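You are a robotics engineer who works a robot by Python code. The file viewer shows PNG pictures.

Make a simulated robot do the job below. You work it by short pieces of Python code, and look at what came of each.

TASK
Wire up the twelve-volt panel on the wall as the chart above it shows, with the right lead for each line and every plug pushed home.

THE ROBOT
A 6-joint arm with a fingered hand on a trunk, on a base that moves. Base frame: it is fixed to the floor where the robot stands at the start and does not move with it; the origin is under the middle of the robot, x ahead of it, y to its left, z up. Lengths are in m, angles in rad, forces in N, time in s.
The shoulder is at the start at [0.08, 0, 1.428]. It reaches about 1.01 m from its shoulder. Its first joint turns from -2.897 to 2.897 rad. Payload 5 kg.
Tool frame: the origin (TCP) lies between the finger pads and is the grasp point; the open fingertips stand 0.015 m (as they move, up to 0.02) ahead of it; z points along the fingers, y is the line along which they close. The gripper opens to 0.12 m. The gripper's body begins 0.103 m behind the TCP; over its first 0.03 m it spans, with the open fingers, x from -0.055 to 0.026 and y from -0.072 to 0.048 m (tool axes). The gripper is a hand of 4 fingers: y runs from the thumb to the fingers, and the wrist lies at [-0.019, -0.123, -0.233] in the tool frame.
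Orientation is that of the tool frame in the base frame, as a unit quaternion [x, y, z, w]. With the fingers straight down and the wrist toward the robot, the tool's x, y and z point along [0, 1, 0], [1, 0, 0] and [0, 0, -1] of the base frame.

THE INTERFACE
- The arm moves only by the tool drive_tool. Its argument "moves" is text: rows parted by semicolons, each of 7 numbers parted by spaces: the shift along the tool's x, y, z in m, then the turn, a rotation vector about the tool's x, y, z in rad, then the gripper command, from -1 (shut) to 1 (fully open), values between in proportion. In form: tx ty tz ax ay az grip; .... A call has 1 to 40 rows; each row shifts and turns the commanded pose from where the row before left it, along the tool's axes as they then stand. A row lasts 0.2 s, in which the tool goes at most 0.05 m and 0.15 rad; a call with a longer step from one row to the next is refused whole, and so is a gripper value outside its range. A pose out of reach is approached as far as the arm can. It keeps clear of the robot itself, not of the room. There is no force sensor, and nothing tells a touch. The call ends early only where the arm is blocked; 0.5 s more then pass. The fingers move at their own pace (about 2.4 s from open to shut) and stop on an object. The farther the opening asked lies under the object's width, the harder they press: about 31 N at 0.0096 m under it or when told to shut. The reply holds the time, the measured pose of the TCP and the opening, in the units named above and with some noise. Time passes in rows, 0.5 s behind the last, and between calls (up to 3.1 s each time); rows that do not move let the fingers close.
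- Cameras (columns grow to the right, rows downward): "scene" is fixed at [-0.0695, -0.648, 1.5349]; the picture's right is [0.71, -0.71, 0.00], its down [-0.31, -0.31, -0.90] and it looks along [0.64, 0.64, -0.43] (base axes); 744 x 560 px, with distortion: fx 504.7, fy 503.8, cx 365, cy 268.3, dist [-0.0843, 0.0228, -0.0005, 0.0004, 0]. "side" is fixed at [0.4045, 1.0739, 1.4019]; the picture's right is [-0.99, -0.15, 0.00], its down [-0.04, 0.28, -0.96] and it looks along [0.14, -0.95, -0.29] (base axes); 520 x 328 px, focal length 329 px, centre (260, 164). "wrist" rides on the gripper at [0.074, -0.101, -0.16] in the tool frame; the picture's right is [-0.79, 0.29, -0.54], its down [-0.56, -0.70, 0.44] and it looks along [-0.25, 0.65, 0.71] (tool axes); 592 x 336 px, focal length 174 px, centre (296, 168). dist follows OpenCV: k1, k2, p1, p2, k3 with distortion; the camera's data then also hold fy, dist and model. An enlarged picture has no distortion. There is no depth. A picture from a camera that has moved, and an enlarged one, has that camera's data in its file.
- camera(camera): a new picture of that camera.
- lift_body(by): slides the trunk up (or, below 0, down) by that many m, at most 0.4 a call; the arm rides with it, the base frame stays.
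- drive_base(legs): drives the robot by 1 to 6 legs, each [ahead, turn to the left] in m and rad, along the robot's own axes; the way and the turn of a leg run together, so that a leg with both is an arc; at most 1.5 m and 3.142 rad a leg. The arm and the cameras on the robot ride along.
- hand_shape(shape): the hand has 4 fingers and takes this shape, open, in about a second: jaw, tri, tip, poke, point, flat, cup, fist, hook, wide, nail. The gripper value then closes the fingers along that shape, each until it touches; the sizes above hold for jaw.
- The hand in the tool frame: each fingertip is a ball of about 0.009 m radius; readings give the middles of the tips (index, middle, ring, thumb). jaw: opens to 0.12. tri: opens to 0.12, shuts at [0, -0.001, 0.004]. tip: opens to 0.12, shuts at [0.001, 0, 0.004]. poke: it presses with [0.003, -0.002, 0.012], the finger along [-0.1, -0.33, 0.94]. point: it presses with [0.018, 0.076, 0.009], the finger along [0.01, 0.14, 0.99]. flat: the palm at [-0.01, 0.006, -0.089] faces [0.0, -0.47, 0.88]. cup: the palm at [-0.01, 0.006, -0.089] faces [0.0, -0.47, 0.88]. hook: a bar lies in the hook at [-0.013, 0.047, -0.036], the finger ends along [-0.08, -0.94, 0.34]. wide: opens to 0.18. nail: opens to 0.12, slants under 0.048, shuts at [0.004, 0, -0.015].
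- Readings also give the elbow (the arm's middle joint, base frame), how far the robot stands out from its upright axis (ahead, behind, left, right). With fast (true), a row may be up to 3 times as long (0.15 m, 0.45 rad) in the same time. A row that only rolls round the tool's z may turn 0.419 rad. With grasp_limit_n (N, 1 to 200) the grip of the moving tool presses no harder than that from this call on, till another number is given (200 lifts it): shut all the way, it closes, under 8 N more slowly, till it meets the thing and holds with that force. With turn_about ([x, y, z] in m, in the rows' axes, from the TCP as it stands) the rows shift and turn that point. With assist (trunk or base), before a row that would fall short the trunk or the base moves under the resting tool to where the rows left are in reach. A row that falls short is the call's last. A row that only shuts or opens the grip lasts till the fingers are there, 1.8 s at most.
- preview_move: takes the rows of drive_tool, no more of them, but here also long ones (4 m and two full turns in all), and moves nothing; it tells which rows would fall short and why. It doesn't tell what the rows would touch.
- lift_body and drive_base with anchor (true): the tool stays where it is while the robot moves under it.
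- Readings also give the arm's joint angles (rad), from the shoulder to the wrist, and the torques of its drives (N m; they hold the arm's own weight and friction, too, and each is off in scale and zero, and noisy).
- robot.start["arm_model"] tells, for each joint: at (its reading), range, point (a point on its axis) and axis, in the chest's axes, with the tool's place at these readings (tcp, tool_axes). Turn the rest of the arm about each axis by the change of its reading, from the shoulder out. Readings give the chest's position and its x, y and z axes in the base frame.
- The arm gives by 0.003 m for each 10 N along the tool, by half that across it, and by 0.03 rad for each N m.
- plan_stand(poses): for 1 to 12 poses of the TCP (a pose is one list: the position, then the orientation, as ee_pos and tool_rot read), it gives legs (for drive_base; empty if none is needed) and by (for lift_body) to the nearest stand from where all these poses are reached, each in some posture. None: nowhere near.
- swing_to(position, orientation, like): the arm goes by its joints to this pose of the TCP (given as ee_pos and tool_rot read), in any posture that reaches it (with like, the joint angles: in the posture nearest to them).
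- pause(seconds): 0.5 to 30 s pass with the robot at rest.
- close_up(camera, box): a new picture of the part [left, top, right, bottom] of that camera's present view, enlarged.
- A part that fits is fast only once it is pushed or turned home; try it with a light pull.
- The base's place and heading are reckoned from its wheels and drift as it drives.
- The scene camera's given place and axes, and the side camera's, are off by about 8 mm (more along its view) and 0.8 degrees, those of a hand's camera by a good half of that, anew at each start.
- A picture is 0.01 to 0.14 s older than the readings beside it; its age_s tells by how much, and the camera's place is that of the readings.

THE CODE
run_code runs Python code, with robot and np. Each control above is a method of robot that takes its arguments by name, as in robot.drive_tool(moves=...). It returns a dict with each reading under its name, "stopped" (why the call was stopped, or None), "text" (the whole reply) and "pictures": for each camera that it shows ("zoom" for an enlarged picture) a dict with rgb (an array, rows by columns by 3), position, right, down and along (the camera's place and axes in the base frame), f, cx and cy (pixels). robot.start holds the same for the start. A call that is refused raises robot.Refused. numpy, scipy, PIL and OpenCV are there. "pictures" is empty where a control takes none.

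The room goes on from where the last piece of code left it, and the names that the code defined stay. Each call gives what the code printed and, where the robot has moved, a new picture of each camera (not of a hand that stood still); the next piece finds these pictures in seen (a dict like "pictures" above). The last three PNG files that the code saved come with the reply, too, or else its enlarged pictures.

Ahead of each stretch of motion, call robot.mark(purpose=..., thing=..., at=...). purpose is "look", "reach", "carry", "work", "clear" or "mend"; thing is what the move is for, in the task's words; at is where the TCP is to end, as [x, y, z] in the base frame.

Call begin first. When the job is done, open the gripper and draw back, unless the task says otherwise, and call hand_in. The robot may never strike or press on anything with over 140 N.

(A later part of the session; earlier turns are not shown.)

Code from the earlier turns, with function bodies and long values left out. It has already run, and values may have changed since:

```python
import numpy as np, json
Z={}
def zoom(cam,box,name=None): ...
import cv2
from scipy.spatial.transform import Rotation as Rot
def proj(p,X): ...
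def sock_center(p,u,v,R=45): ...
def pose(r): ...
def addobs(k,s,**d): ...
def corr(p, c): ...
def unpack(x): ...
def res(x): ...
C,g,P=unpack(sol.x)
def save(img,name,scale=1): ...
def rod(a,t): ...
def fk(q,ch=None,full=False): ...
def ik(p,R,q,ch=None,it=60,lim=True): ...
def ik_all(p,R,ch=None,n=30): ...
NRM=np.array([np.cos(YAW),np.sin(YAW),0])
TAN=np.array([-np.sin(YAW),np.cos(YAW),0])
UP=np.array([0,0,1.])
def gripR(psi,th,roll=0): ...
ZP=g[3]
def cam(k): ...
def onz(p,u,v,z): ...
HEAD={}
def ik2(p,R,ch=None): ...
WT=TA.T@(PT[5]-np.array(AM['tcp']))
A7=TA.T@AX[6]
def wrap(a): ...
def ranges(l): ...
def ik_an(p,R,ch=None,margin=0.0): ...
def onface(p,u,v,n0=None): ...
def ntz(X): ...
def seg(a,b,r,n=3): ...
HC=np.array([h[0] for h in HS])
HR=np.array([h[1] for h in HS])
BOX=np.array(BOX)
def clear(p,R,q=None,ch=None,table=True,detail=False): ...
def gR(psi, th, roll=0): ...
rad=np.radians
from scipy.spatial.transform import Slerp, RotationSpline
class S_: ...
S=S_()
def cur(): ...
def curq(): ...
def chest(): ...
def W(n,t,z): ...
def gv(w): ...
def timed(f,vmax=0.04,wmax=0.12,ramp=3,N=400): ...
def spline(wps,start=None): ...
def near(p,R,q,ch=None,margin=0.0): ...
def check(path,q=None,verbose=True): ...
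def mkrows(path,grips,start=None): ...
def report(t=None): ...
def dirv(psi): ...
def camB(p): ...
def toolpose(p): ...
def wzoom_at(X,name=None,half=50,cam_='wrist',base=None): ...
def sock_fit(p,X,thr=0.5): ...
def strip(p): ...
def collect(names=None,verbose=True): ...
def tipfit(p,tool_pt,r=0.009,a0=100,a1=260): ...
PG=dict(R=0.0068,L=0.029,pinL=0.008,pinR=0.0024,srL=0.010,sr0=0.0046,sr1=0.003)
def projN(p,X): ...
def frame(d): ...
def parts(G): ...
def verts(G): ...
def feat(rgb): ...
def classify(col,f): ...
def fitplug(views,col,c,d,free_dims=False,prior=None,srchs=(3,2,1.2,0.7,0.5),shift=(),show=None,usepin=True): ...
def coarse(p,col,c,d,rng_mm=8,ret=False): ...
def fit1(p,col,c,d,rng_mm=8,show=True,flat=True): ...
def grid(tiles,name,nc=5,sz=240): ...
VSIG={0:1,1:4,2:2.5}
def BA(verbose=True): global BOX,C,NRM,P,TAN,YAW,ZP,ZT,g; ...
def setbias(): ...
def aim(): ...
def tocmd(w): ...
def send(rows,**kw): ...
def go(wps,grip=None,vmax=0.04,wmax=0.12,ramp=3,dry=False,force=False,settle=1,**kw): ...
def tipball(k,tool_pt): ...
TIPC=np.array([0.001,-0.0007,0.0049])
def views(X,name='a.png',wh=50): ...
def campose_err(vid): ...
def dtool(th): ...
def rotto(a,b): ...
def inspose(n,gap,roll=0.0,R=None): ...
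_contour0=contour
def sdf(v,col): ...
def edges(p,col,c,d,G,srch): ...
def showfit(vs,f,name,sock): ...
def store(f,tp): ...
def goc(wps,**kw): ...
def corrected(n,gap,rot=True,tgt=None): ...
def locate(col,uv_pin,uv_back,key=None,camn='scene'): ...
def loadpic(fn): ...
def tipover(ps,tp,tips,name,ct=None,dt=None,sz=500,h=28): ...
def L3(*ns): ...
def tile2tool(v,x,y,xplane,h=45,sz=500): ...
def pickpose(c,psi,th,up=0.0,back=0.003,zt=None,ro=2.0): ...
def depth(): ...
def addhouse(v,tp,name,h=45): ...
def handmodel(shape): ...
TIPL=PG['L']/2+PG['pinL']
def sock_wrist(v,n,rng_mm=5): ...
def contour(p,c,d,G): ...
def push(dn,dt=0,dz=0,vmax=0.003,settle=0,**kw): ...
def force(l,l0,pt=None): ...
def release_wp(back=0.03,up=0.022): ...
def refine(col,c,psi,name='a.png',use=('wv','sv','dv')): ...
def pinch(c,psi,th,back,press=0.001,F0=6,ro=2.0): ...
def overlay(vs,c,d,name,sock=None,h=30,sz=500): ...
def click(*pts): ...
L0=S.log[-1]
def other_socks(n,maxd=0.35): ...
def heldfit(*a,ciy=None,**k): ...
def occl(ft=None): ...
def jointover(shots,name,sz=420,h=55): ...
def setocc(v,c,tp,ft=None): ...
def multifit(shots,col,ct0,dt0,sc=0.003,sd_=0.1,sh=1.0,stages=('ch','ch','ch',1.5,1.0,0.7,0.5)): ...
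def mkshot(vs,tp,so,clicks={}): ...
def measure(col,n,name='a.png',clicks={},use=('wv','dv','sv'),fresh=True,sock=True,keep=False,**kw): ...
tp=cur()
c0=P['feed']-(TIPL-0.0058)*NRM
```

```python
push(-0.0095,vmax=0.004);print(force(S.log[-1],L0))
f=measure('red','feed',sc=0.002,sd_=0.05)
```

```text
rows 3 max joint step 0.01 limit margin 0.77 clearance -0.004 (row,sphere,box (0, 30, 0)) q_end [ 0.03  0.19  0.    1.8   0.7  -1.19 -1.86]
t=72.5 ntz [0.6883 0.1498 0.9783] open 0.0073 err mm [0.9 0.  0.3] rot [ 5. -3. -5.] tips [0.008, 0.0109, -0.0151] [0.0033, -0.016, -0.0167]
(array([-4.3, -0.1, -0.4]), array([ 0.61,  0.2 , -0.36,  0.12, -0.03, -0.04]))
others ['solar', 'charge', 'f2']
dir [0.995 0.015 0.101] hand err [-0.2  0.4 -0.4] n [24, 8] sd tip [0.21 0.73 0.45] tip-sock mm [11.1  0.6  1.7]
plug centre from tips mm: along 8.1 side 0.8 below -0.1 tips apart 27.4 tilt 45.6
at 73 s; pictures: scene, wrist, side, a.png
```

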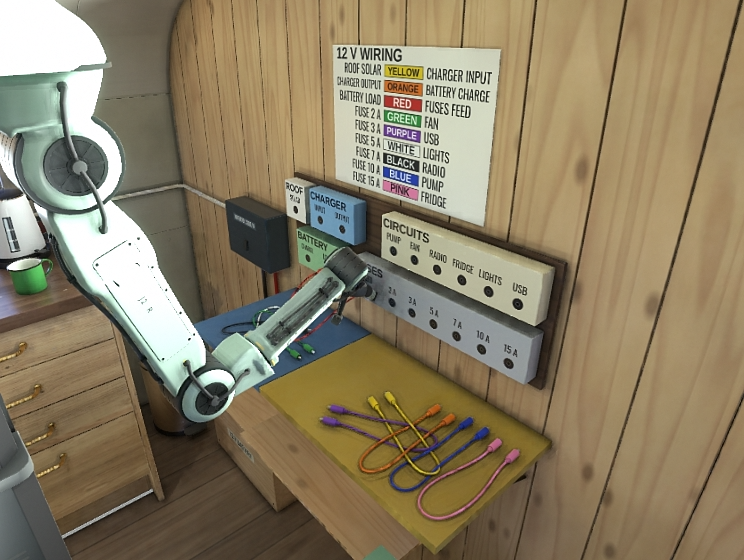

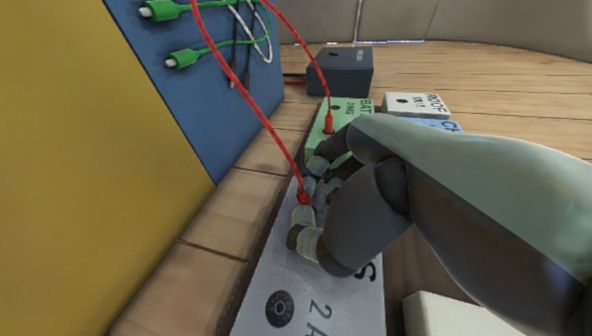

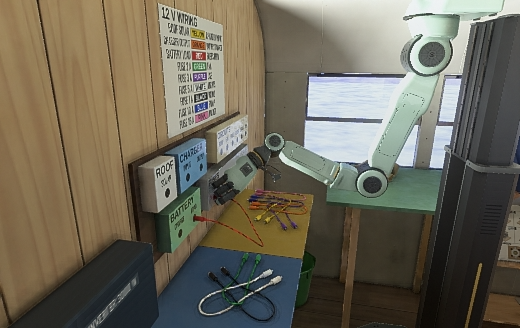

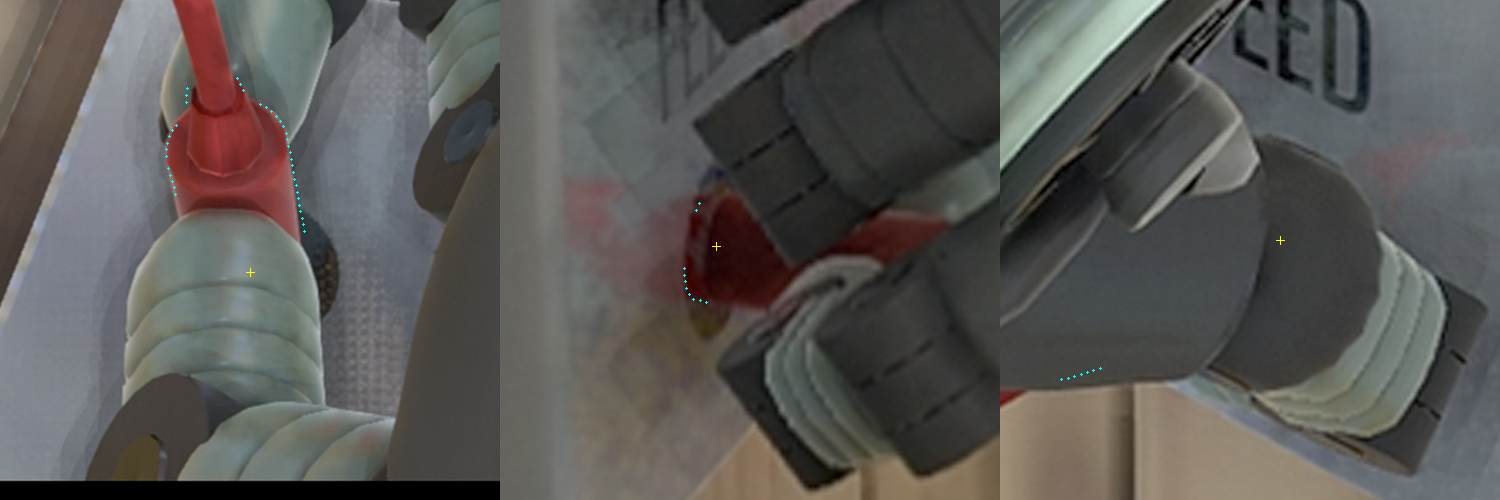

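```python
def gapview(ns,name='a.png',camn='side',h=16,sz=480):
    tiles=[]
    for n in ns:
        k='dg' if camn=='side' else 'sg' if camn=='scene' else 'wg';wzoom_at(P[n]-0.01*NRM,k,half={'side':43,'scene':62,'wrist':50}[camn],cam_=camn);v=cam(k);c=P[n]-0.014*NRM
        pm=v['f']/((c-v['position'])@v['along'])/1000;uv=projN(v,P[n]-(h-10)*0.001*NRM)[0];sc=sz/(2*h*pm)
        M=np.array([[sc,0,sz/2-(uv[0]-.5)*sc],[0,sc,sz/2-(uv[1]-.5)*sc]]);im=cv2.warpAffine(v['rgb'],M,(sz,sz),flags=cv2.INTER_CUBIC)
        im=(255*np.clip(im/np.percentile(im,99),0,1)**0.7).astype(np.uint8)
        for k in _contour0(v,c,NRM,PG)[0]:
            if k[0]<2: cv2.circle(im,tuple(((k[4]-uv)*sc+sz/2).round().astype(int).tolist()),1,(0,255,255),-1)
        cv2.putText(im,n,(5,25),0,0.8,(255,255,255),2);tiles.append(im)
    save(np.hstack(tiles),name)
gapview(['load','feed'],h=24,sz=700);gapview(['load','feed'],'b.png','wrist',h=26,sz=600)
```

```text
at 73 s; pictures: a.png, b.png
```

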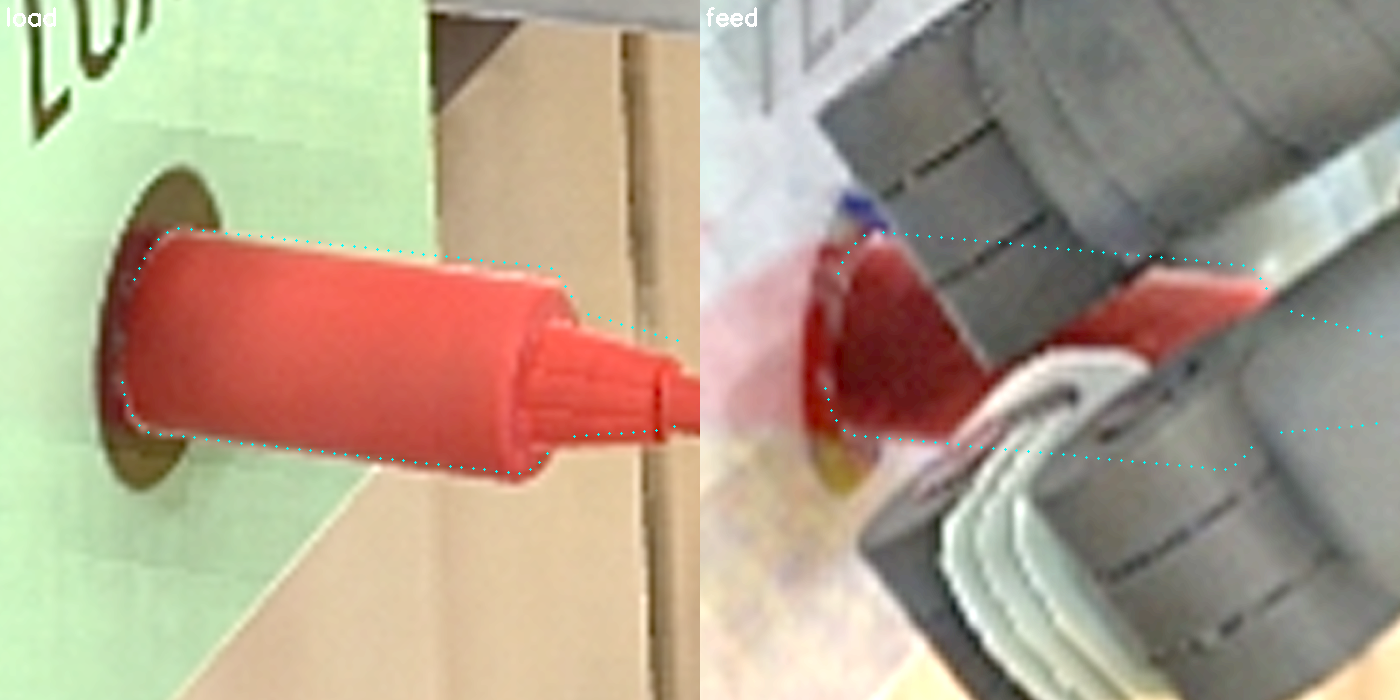

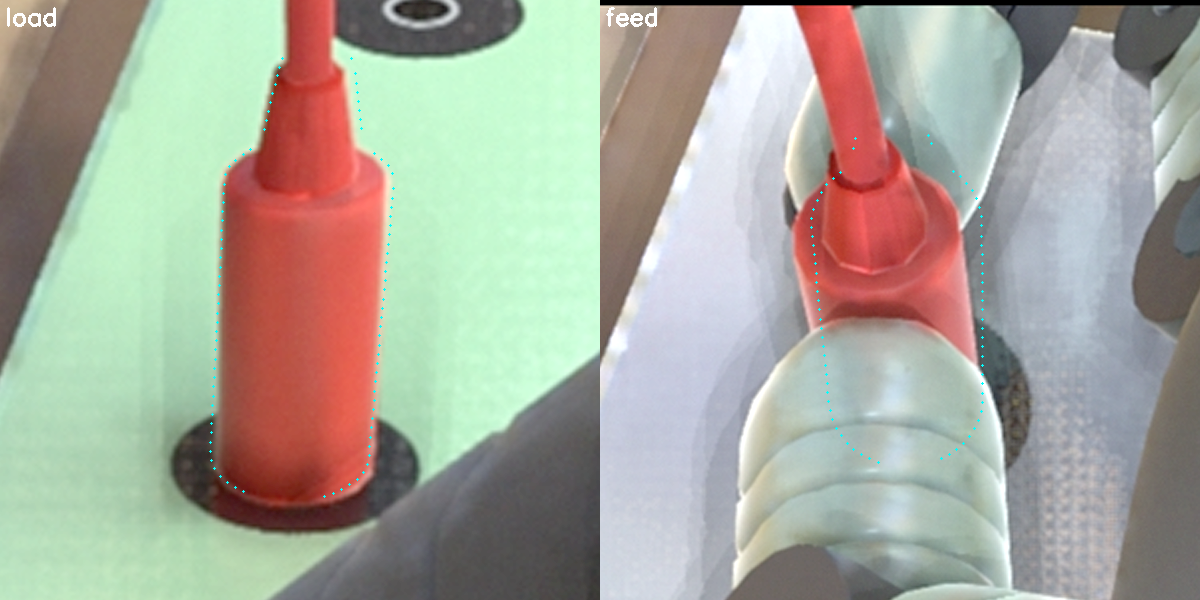

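```python
push(0.0105,dz=0.0013,dt=0.0002,vmax=0.004);print(force(S.log[-1],L0))
gapview(['load','feed'],h=24,sz=600);gapview(['feed'],'b.png','wrist',h=26,sz=500)
```

```text
rows 3 max joint step 0.01 limit margin 0.77 clearance -0.008 (row,sphere,box (2, 30, 0)) q_end [ 0.03  0.22  0.    1.77  0.7  -1.19 -1.87]
t=73.4 ntz [0.6916 0.151  0.9779] open 0.0083 err mm [-6.3  1.  -1.4] rot [ 3.  2. -1.] tips [0.008, 0.0109, -0.0151] [0.0048, -0.0158, -0.0182]
(array([12.9,  1.3, -1.6]), array([ 0.31, -0.96, -0.01,  0.1 ,  0.03, -0.06]))
at 73 s; pictures: scene, wrist, side, a.png, b.png
```

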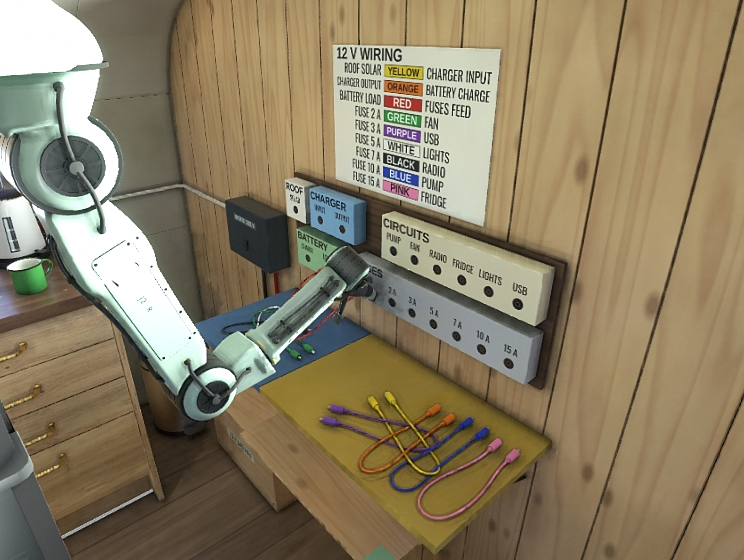

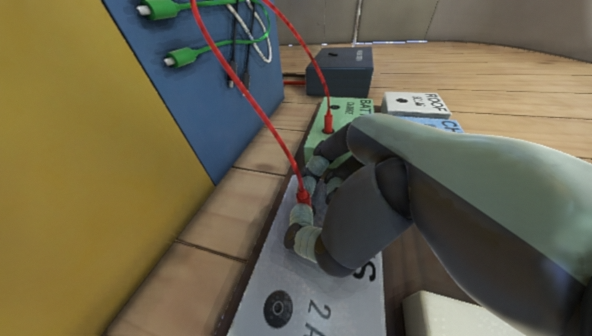

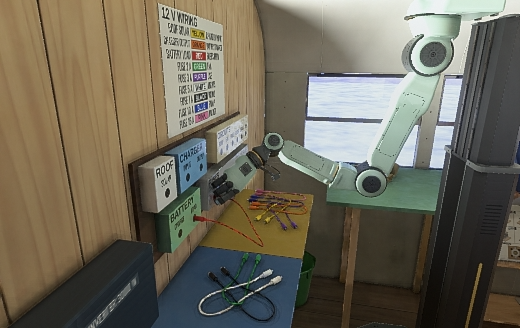

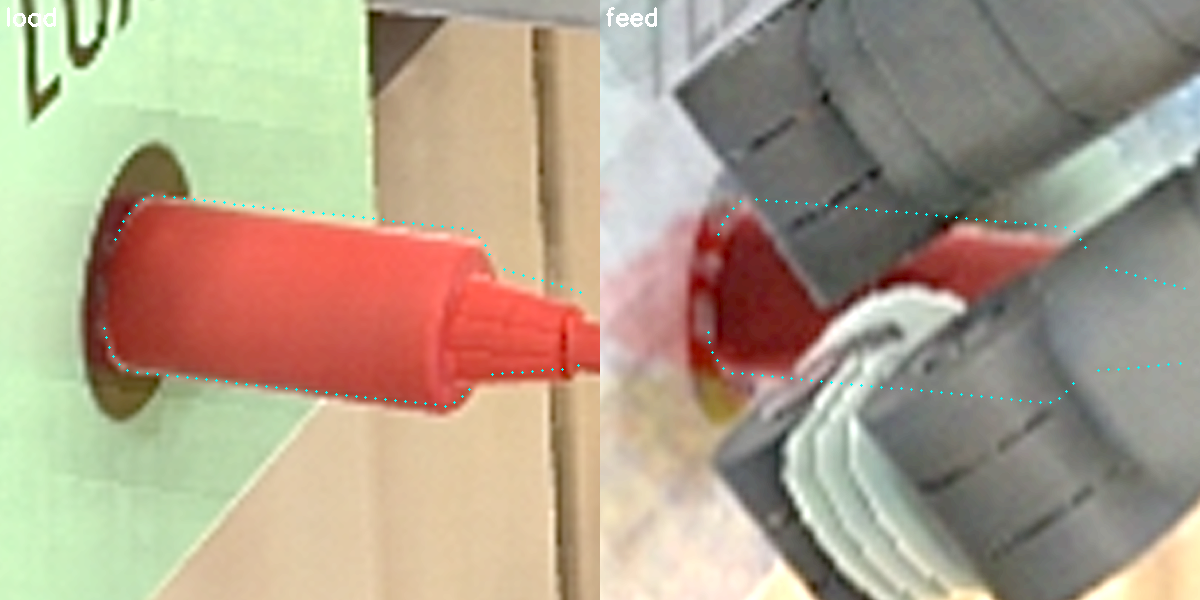

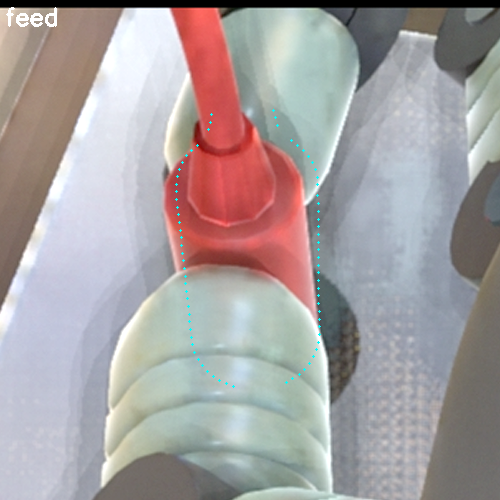

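```python
S.used.add('feed')
robot.mark(purpose='clear',thing='let go of the red plug',at=W(0.60,0.11,1.03).round(3).tolist())
push(-0.007,vmax=0.007)
send([f'0 0 0 0 0 0 {gv(0.024)}']);report()
rw=release_wp(0.03,0.025);goc(rw+[(W(0.60,0.10,1.04),rw[1][1])],vmax=0.03,ramp=2,settle=0)
gapview(['load','feed'],h=24,sz=500)
zoom('side',[180,170,320,328],'d_now');save(Z['d_now']['rgb'],'b.png',2)
```

```text
rows 2 max joint step 0.01 limit margin 0.78 clearance -0.004 (row,sphere,box (0, 30, 0)) q_end [ 0.03  0.21  0.    1.78  0.7  -1.19 -1.86]
t=74.1 ntz [0.6906 0.1506 0.9793] open 0.0073 err mm [-0.3  0.7  0. ] rot [ 8.  2. -6.] tips [0.008, 0.0109, -0.0151] [0.0046, -0.0161, -0.0164]
t=75.6 ntz [0.6892 0.1499 0.9781] open 0.0255 tips [0.0049, 0.0222, -0.0148] [0.0035, -0.022, -0.0166]
rows 6 max joint step 0.09 limit margin 0.39 clearance 0.006 (row,sphere,box (0, 30, 0)) q_end [ 0.16  0.06  0.    2.17  0.75 -1.45 -1.79]
t=77.2 ntz [0.5989 0.1009 1.0394] open 0.0251 err mm [-1.1  0.9 -0.6] rot [ 2.  1. -4.] tips [0.0049, 0.0222, -0.0148] [0.0035, -0.022, -0.0166]
at 77 s; pictures: scene, wrist, side, a.png, b.png
```

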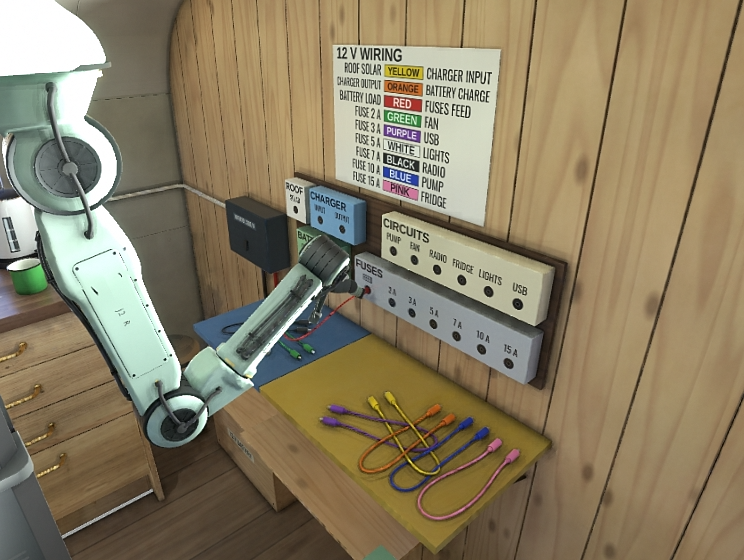

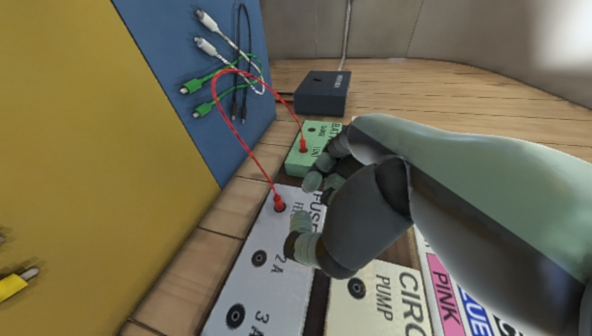

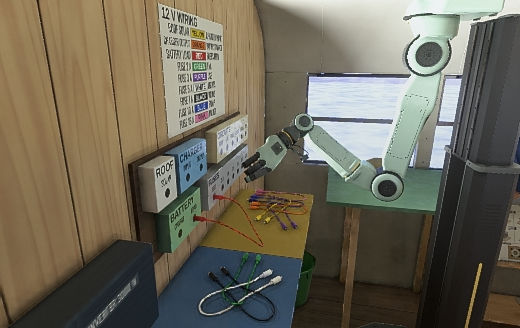

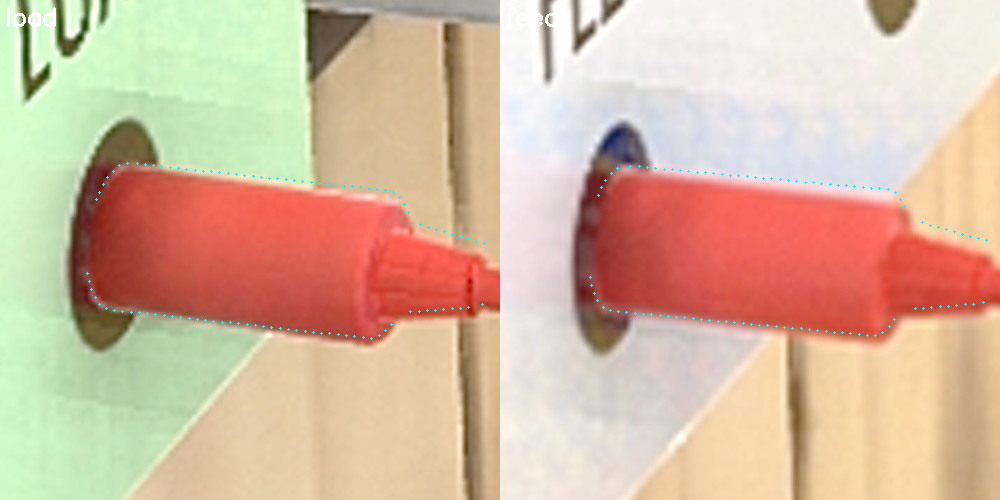

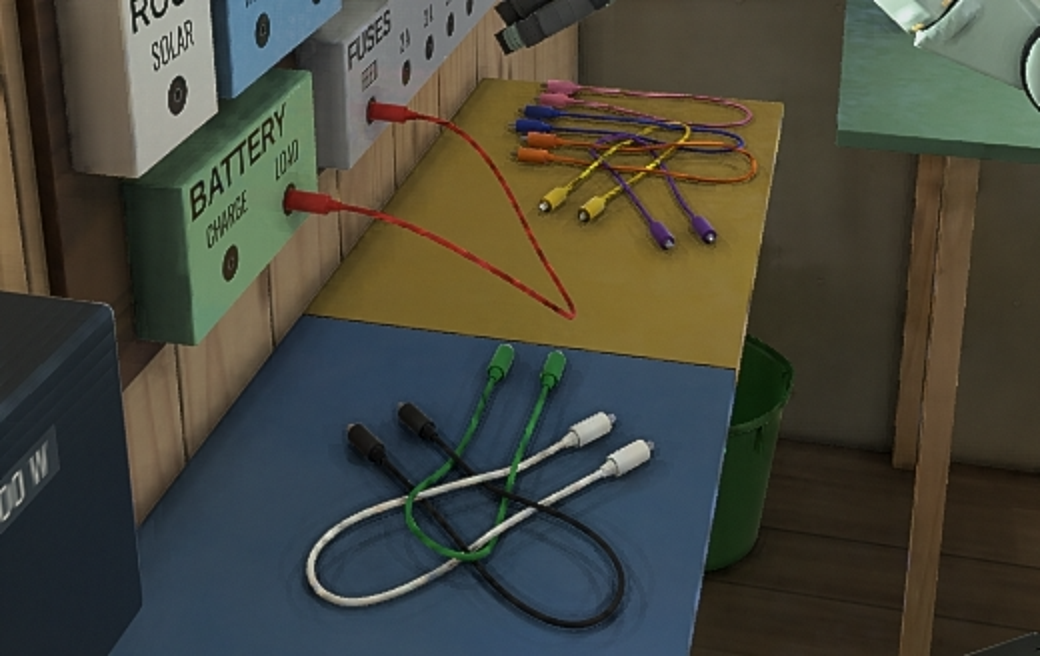

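```python
BOX0=BOX.copy()
def setboxes():
    global BOX
    B=[BOX0]
    for n in sorted(S.used):
        t,z=P[n]@TAN,P[n][2];B.append([[g[1]-0.029,1,t-0.007,t+0.007,z-0.008,z+0.007],[g[1]-0.039,1,t-0.004,t+0.004,z-0.006,z+0.004]])
    BOX=np.vstack(B)
setboxes()
def handmodel2():
    global HC,HR
    H=[(WT,.058),(WT+.07*A7,.04),(WT+.095*A7,.037),(np.array([0.0773,-0.1125,-0.1714]),.015),(np.array([0.05,-0.1,-0.165]),.008)]
    for x in (0.008,-0.014,-0.038): H+=seg([x,-0.035,-0.135],[x,0.032,-0.095],.017,4)
    H+=seg([-0.003,-0.04,-0.11],[-0.002,-0.049,-0.07],.017)+seg([-0.002,-0.049,-0.065],[0.002,-0.043,-0.026],.0115)+seg([0.006,0.036,-0.088],[0.003,0.049,-0.04],.0105)+seg([0.003,0.049,-0.04],[0.004,0.028,-0.021],.0095,2)
    H+=seg([-0.036,0.036,-0.09],[-0.039,0.029,-0.044],.010)+seg([-0.039,0.029,-0.044],[-0.034,-0.004,-0.044],.010,2)+seg([-0.016,0.035,-0.036],[-0.0136,0.003,-0.035],.010,2)
    HC=np.array([h[0] for h in H]);HR=np.array([h[1] for h in H])
handmodel2()
def yawpath(R0_,R1_,s,sign):
    """orientation between two tool orientations, yawing about the vertical in the given sense"""
    a=lambda R:np.arctan2(-R[0,1],R[1,1])
    d=wrap(a(R1_)-a(R0_))
    if sign and d*sign<0: d+=2*np.pi*sign
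    Rb=rod(UP,-d)@R1_;return rod(UP,d*s)@Slerp([0,1],Rot.from_matrix([R0_,Rb]))(s).as_matrix()
th=rad(25);c,psi=P['oraA'].copy(),HEAD['oraA'];c[2]=ZP
pg,Rg=pickpose(c,psi,th,back=0.004)
robot.mark(purpose='reach',thing='orange lead, first plug',at=pg.round(3).tolist())
R1=S.cmd[1];hov=(pg+W(-0.006,0,0.028),Rg)
wps=[(W(0.57,0.02,1.01),yawpath(R1,Rg,0.33,-1)),(W(0.58,-0.08,0.93),yawpath(R1,Rg,0.72,-1)),hov]
S.bias=(W(0,0,-0.0003),np.eye(3))
go(wps,grip=gv(0.018),wmax=0.14,settle=1)
c,psi=refine('ora',c,psi,use=('wv','dv'))
S.th=th;S.dt=dtool(th);S.ct=TIPC+0.004*S.dt+Rg.T@np.array([0,0,-0.006])
for ro in (-10,0,15,30):
    pp,RR=inspose('charge',-0.010,rad(ro));print(ro,near(pp,RR,curq()),clear(pp,RR,detail=True))
```

```text
rows 27 max joint step 0.18 limit margin 0.27 clearance 0.034 (row,sphere,box (26, 22, 6)) q_end [ 0.1   0.11  0.    1.61 -0.68 -1.31  1.7 ]
t=83.1 ntz [ 0.6246 -0.1356  0.8412] open 0.0167 err mm [ 0.2 -0.2 -0.2] rot [ 1.  2. -4.] tips [0.0036, 0.0182, -0.0149] [0.0029, -0.0192, -0.0153]
moved [ 0.4 -2.6 -0.2] heading -4.7 n [64, 88] wrist offs [-1.   1.1]
-10 None (np.float64(0.008372729381635292), (np.int64(3), np.int64(7)))
0 [-0.7516  1.0548  0.      0.3867 -0.7233 -1.6845  2.543 ] (np.float64(0.010265986812591896), (np.int64(27), np.int64(2)))
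15 [-0.696   0.8257  0.      0.9267 -0.5546 -1.7538  2.4276] (np.float64(0.001895412588606718), (np.int64(3), np.int64(3)))
30 [-0.6281  0.7038  0.      1.1901 -0.3489 -1.7168  2.4272] (np.float64(0.002631743882159185), (np.int64(3), np.int64(3)))
at 83 s; pictures: scene, wrist, side, a.png
```

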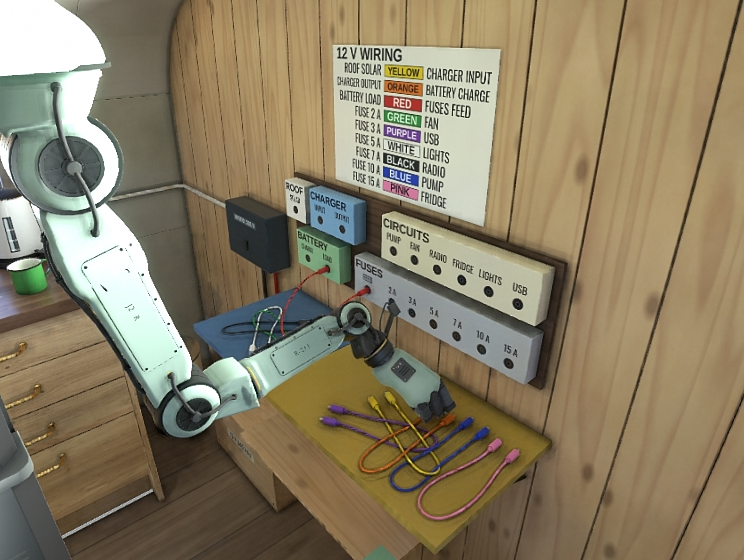

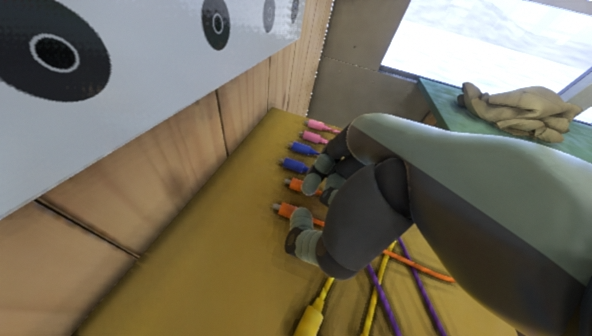

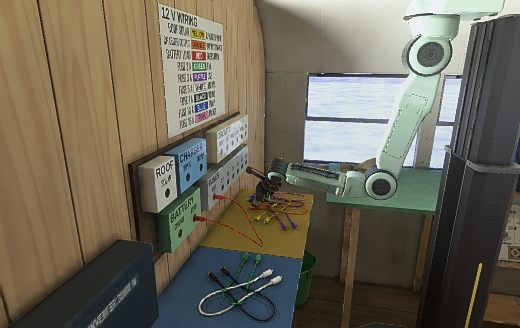

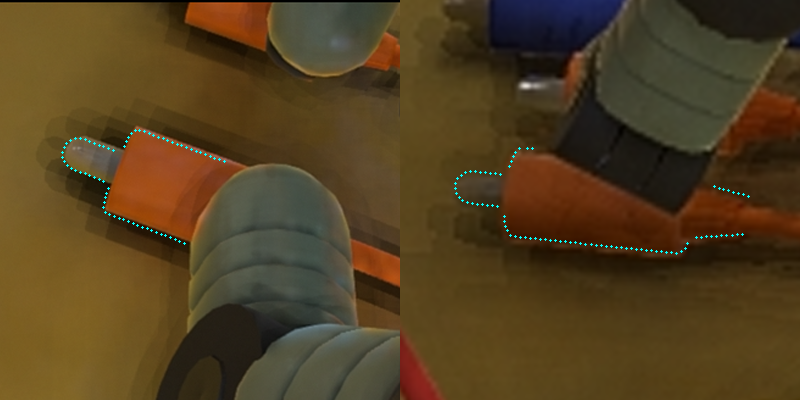

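```python
def pinch(c,psi,th,back,press=0.001,F0=7,ro=2.0,side=0.0):
    S.th=th;pg,Rg=pickpose(c+side*np.cross(UP,dirv(psi)),psi,th,up=-press,back=back,ro=ro);S.pg=(pg,Rg)
    S.L0=S.log[-1]
    go([(pg+0.010*UP,Rg),(pg,Rg)],vmax=0.012,ramp=2,settle=0)
    S.dt=dtool(th);S.ct=TIPC+back*S.dt+Rg.T@np.array([0,0,-0.0055 if th>0 else -0.004])
    print('force',force(S.log[-1],S.L0)[0])
    for i in range(3):
        send(['0 0 0 0 0 0 -1'],grasp_limit_n=F0)
        if S.r['opening']<0.0115: break
    report();print('force',force(S.log[-1],S.L0)[0],'tips over plug axis mm',[round(((cur()[0]+cur()[1]@np.array(S.r['fingertips'][i]))[2]-ZP)*1000,1) for i in (0,3)])
c=P['oraA'].copy();c[2]=ZP
pinch(c,HEAD['oraA'],th,0.004,press=0.001,side=0.0008,F0=8,ro=1.0)
views(c,'a.png')
```

```text
rows 4 max joint step 0.03 limit margin 0.71 clearance 0.005 (row,sphere,box (3, 27, 6)) q_end [ 0.1   0.13  0.    1.51 -0.68 -1.25  1.75]
t=84.4 ntz [ 0.6301 -0.1334  0.823 ] open 0.0178 err mm [-0.3  0.9 10.6] rot [-23.  -9.  -3.] tips [0.0051, 0.0189, -0.0159] [0.0029, -0.0192, -0.0153]
force [  1.1   0.7 -16.3]
t=85.7 ntz [ 0.629  -0.1338  0.8209] open 0.0098 tips [0.0046, 0.0124, -0.017] [0.0011, -0.0163, -0.0153]
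force [  0.9  -0.4 -14.1] tips over plug axis mm [np.float64(12.1), np.float64(8.1)]
at 86 s; pictures: scene, wrist, side, a.png
```

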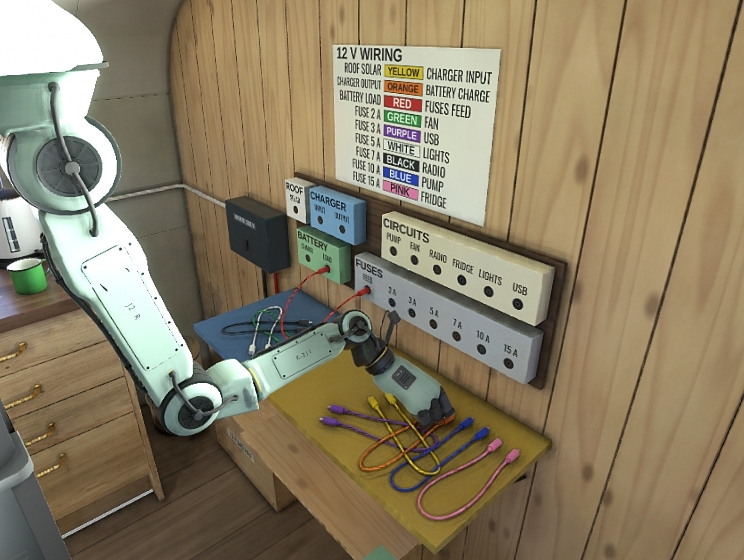

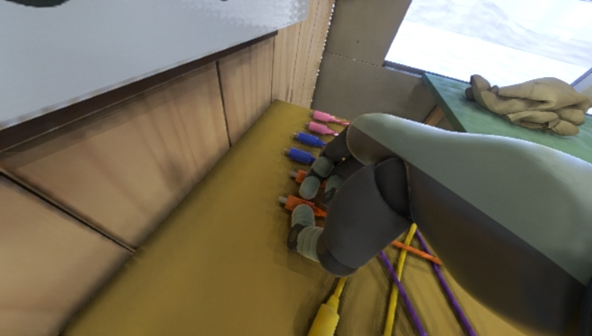

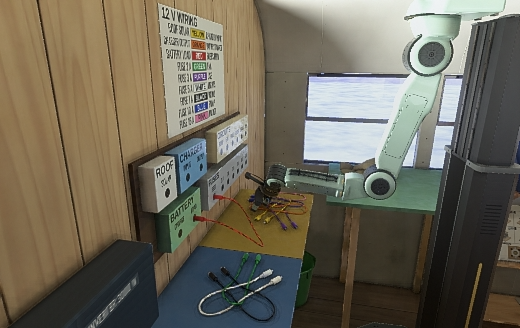

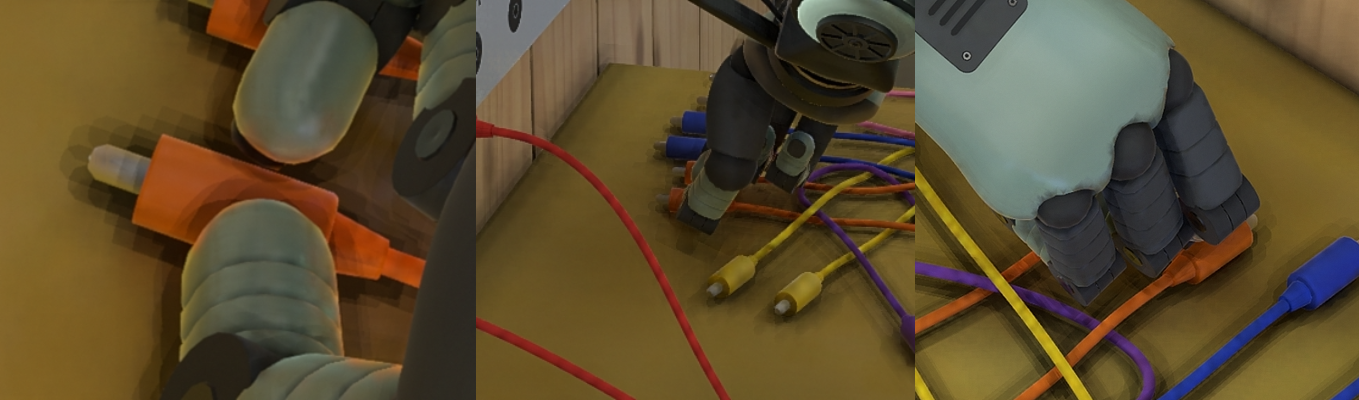

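```python
robot.mark(purpose='mend',thing='orange plug: slide it clear of its neighbour to pinch it',at=(S.pg[0]+0.015*TAN).round(3).tolist())
pg,Rg=S.pg;S.bias=(np.zeros(3),np.eye(3));base_=S.cmd
lat=np.cross(UP,dirv(HEAD['oraA']))
path=[(base_[0]+u*UP+l*lat,Rg) for u,l in [(0.0075,0),(0.0095,0),(0.0095,0.002),(0.009,0.005),(0.007,0.009),(0.004,0.013),(0.001,0.015),(0,0.015)]]
send(mkrows(path,gv(0.018),S.cmd));report((base_[0]+0.015*lat,Rg));print(force(S.log[-1],S.L0)[0],[round(((cur()[0]+cur()[1]@np.array(S.r['fingertips'][i]))[2]-ZP)*1000,1) for i in (0,3)])
views(c+0.014*lat,'a.png')
```

```text
t=87.7 ntz [ 0.6294 -0.1196  0.8145] open 0.0189 err mm [-0.7 -0.3  1.8] rot [ 2. -4. -2.] tips [0.0049, 0.0171, -0.0157] [0.0034, -0.0179, -0.0172]
[ 1.   0.1 -5.5] [np.float64(4.5), np.float64(4.7)]
at 88 s; pictures: scene, wrist, side, a.png
```

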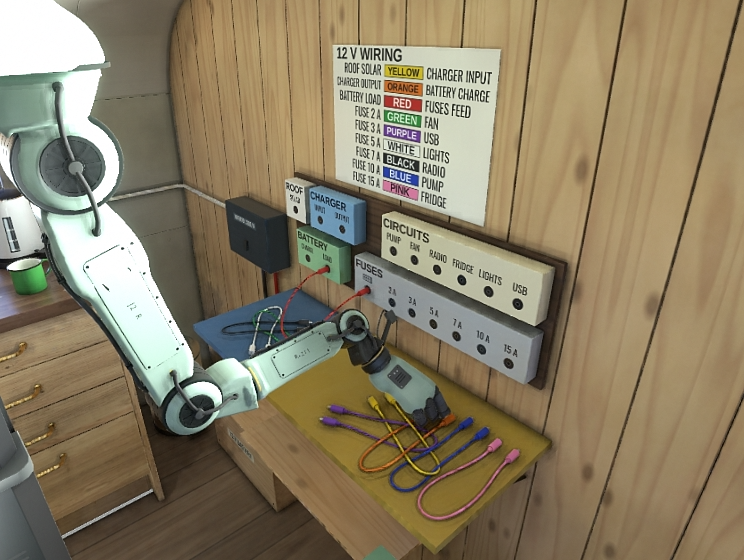

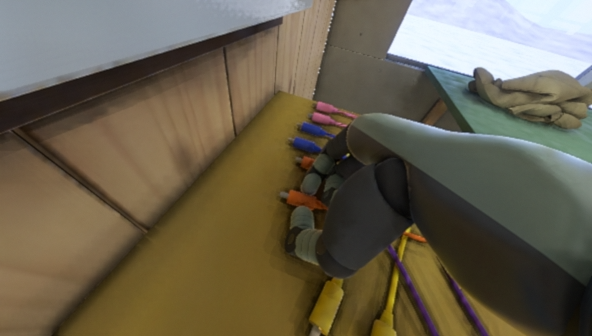

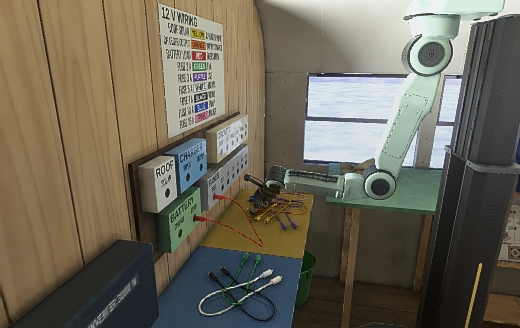

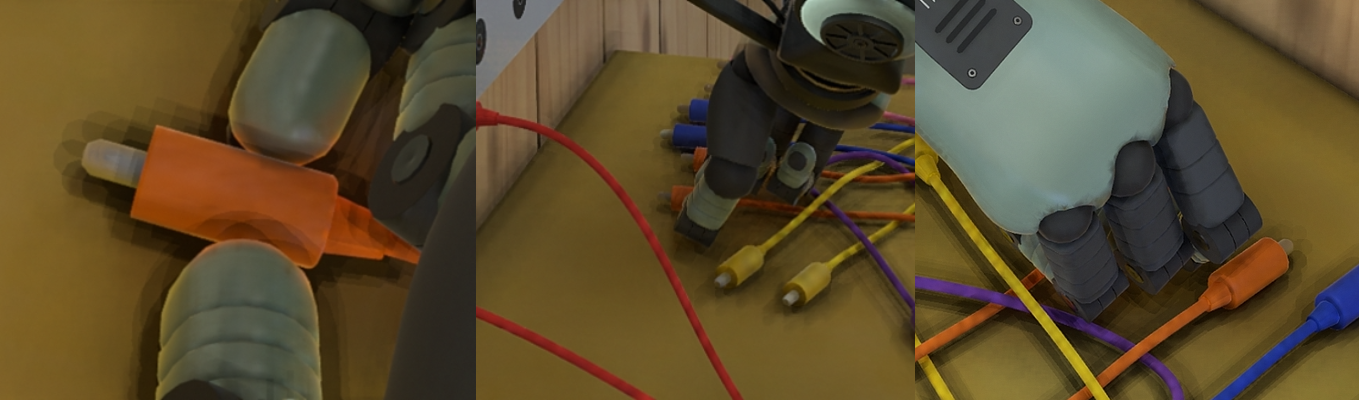

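```python
def close(F0=8):
    for i in range(3):
        send(['0 0 0 0 0 0 -1'],grasp_limit_n=F0)
        if S.r['opening']<0.0115: break
    report();print('force',force(S.log[-1],S.L0)[0],'tips over plug axis mm',[round(float((cur()[0]+cur()[1]@np.array(S.r['fingertips'][i]))[2]-ZP)*1000,1) for i in (0,3)])
close()
robot.mark(purpose='carry',thing='orange lead, first plug, to BATTERY CHARGE',at=(P['charge']-0.016*NRM).round(3).tolist())
p1=S.cmd[0]
go([(p1+W(0,0.002,0.015),Rg),(W(0.60,-0.04,0.875),gR(rad(25),th)),(W(0.57,0.06,0.93),gR(rad(45),th))],vmax=0.025,ramp=3,settle=0,grasp_limit_n=14)
def tableview(name='b.png'):
    a=zoom('scene',[290,300,540,490],'s_t');save(a['rgb'],name,1.5)
tableview();f=measure('ora',None,use=('wv','dv'))
```

```text
t=89.0 ntz [ 0.6296 -0.1196  0.8137] open 0.0092 tips [0.0044, 0.0121, -0.0151] [0.0042, -0.0155, -0.0181]
force [-0.9 -1.1 -3.1] tips over plug axis mm [2.9, 5.1]
rows 12 max joint step 0.13 limit margin 0.46 clearance 0.013 (row,sphere,box (0, 27, 6)) q_end [-0.08 -0.09  0.    2.11 -0.25 -1.3   0.99]
t=91.9 ntz [0.5693 0.0601 0.9319] open 0.0066 err mm [-0.7  0.1  1.9] rot [ 2.  1. -1.] tips [0.0046, 0.0115, -0.014] [0.0041, -0.015, -0.0172]
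others []
dir [ 0.722  0.69  -0.057] hand err [-0.5 -0.4  0.5] n [91, 56] sd tip [0.31 1.06 0.53] tip-sock mm None
plug centre from tips mm: along 5.1 side 0.5 below 6.7 tips apart 26.7 tilt 28.4
at 94 s; pictures: scene, wrist, side, b.png, a.png
```

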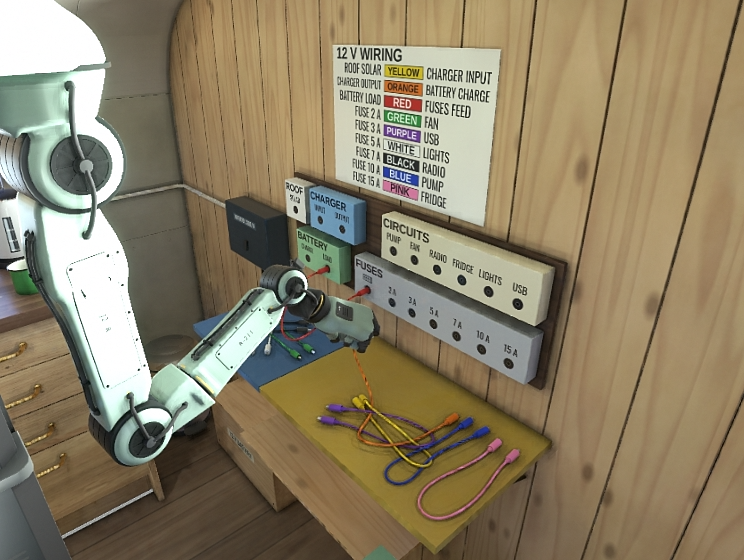

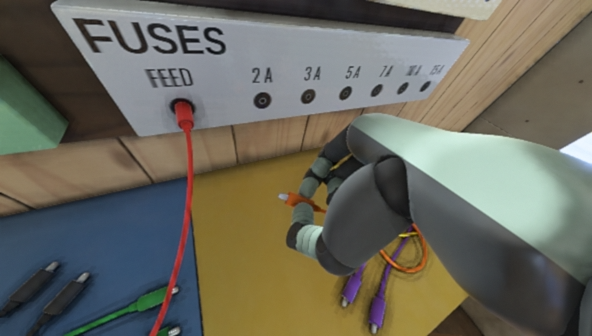

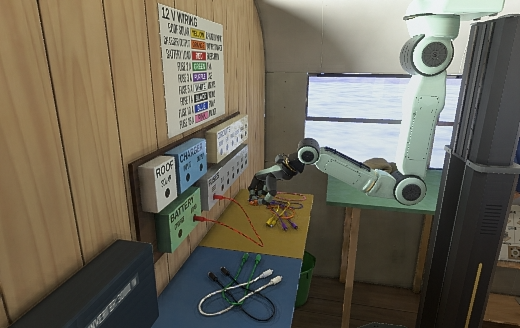

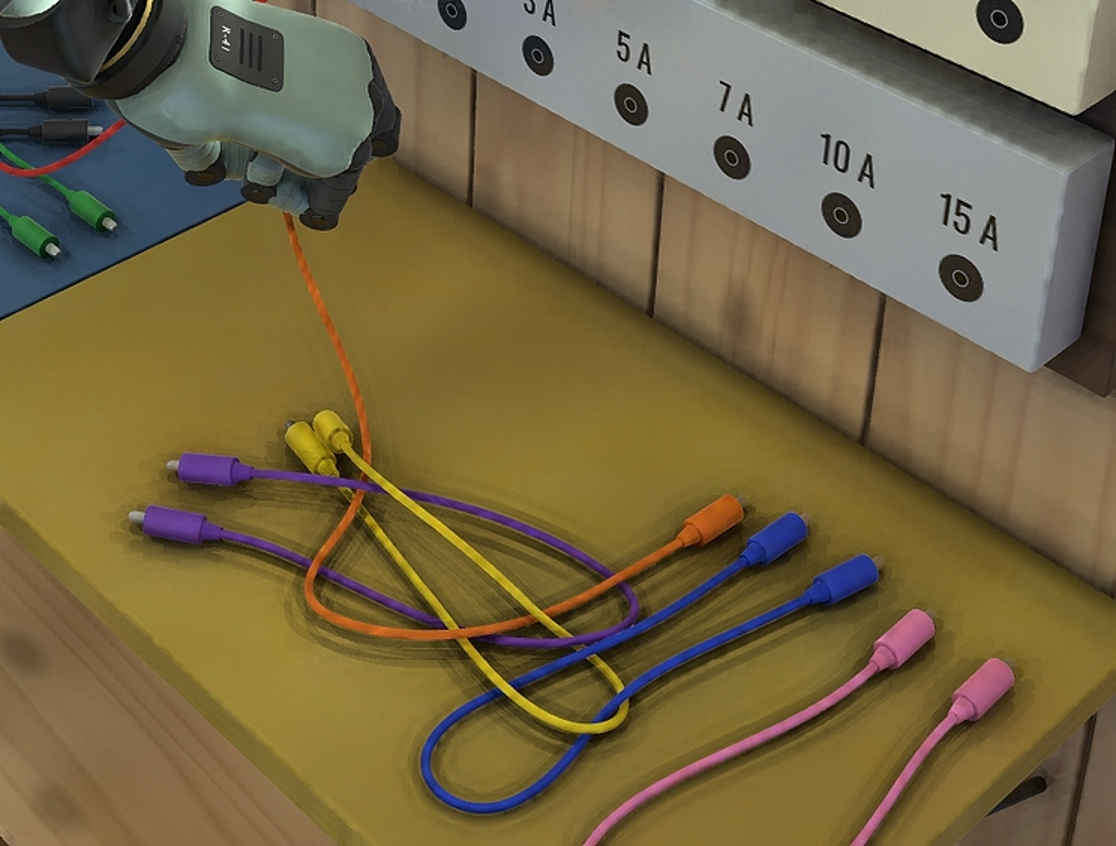

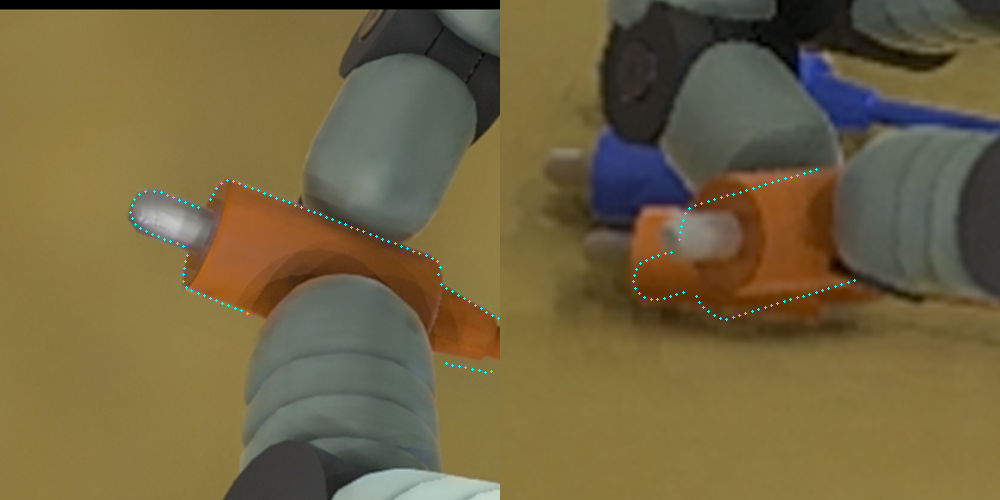

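```python
S.pri=(S.pri[0],dtool(rad(10)))
f=measure('ora',None,use=('wv','dv'),fresh=False,clicks=click((688,236)),stages=(2,1.5,1,0.7,0.5),sd_=0.2)
b=collect();VSIG[S.nv]=5
```

```text
others []
dir [0.537 0.802 0.262] hand err [-1.  -0.6  0.8] n [94, 54] sd tip [0.31 1.05 0.52] tip-sock mm None
plug centre from tips mm: along 2.5 side 0.8 below 8.2 tips apart 26.7 tilt 9.8
view 11 [('f2', [-0.3, -0.7]), ('f3', [-0.1, -0.8]), ('f5', [0.1, -0.9]), ('f7', [0.4, -1.0]), ('f10', [0.6, -1.1]), ('f15', [1.0, -1.2])]
at 94 s; pictures: a.png
```

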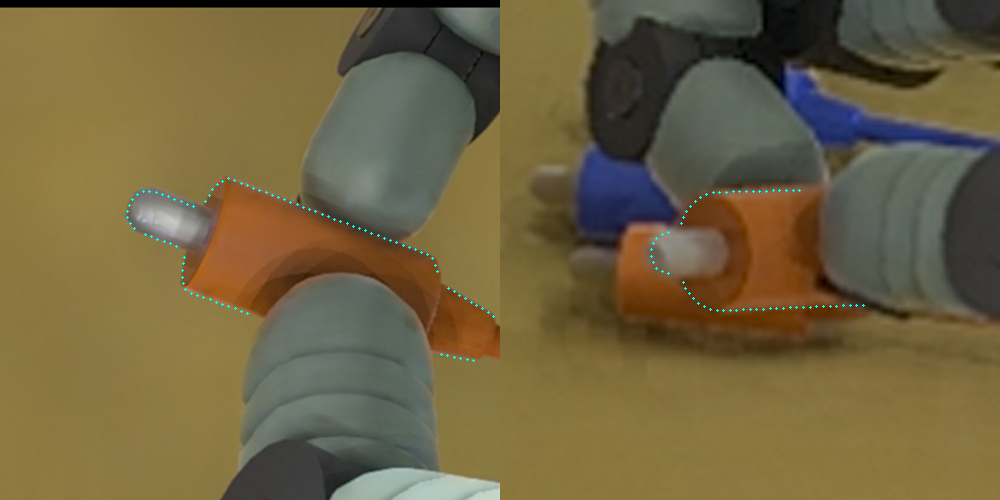

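```python
def hp(n,t,z,psi,tilt,roll=0):
    """hand pose: pinch at (n,t,z), tool x heading psi, tool z tilted from straight down toward it"""
    R=rod(dirv(rad(psi)),rad(roll))@gripR(rad(psi),rad(tilt));return W(n,t,z)-R@TIPC,R
for w in ([hp(0.53,0.13,0.99,70,55),hp(0.50,0.19,1.05,80,80)],):
    go(w,dry=True)
go(w,vmax=0.025,wmax=0.13,settle=0)
tableview();f=measure('ora',None,use=('wv','sv'),sd_=0.2)
```

```text
rows 12 max joint step 0.17 limit margin 0.40 clearance 0.086 (row,sphere,box (6, 25, 9)) q_end [ 0.13 -0.25  0.    2.06  1.22 -0.95  0.29]
rows 12 max joint step 0.18 limit margin 0.40 clearance 0.086 (row,sphere,box (6, 25, 9)) q_end [ 0.13 -0.25  0.    2.06  1.22 -0.95  0.29]
t=96.3 ntz [0.5003 0.2057 1.0433] open 0.0056 err mm [-1.5  1.2 -0.4] rot [1. 2. 0.] tips [0.0046, 0.0115, -0.014] [0.0034, -0.0135, -0.0169]
others []
dir [0.04  0.464 0.885] hand err [-0.9  1.   0.5] n [99, 75] sd tip [0.84 1.39 0.71] tip-sock mm None
plug centre from tips mm: along 4.0 side 1.2 below 10.0 tips apart 25.2 tilt 17.9
at 96 s; pictures: scene, wrist, side, b.png, a.png
```

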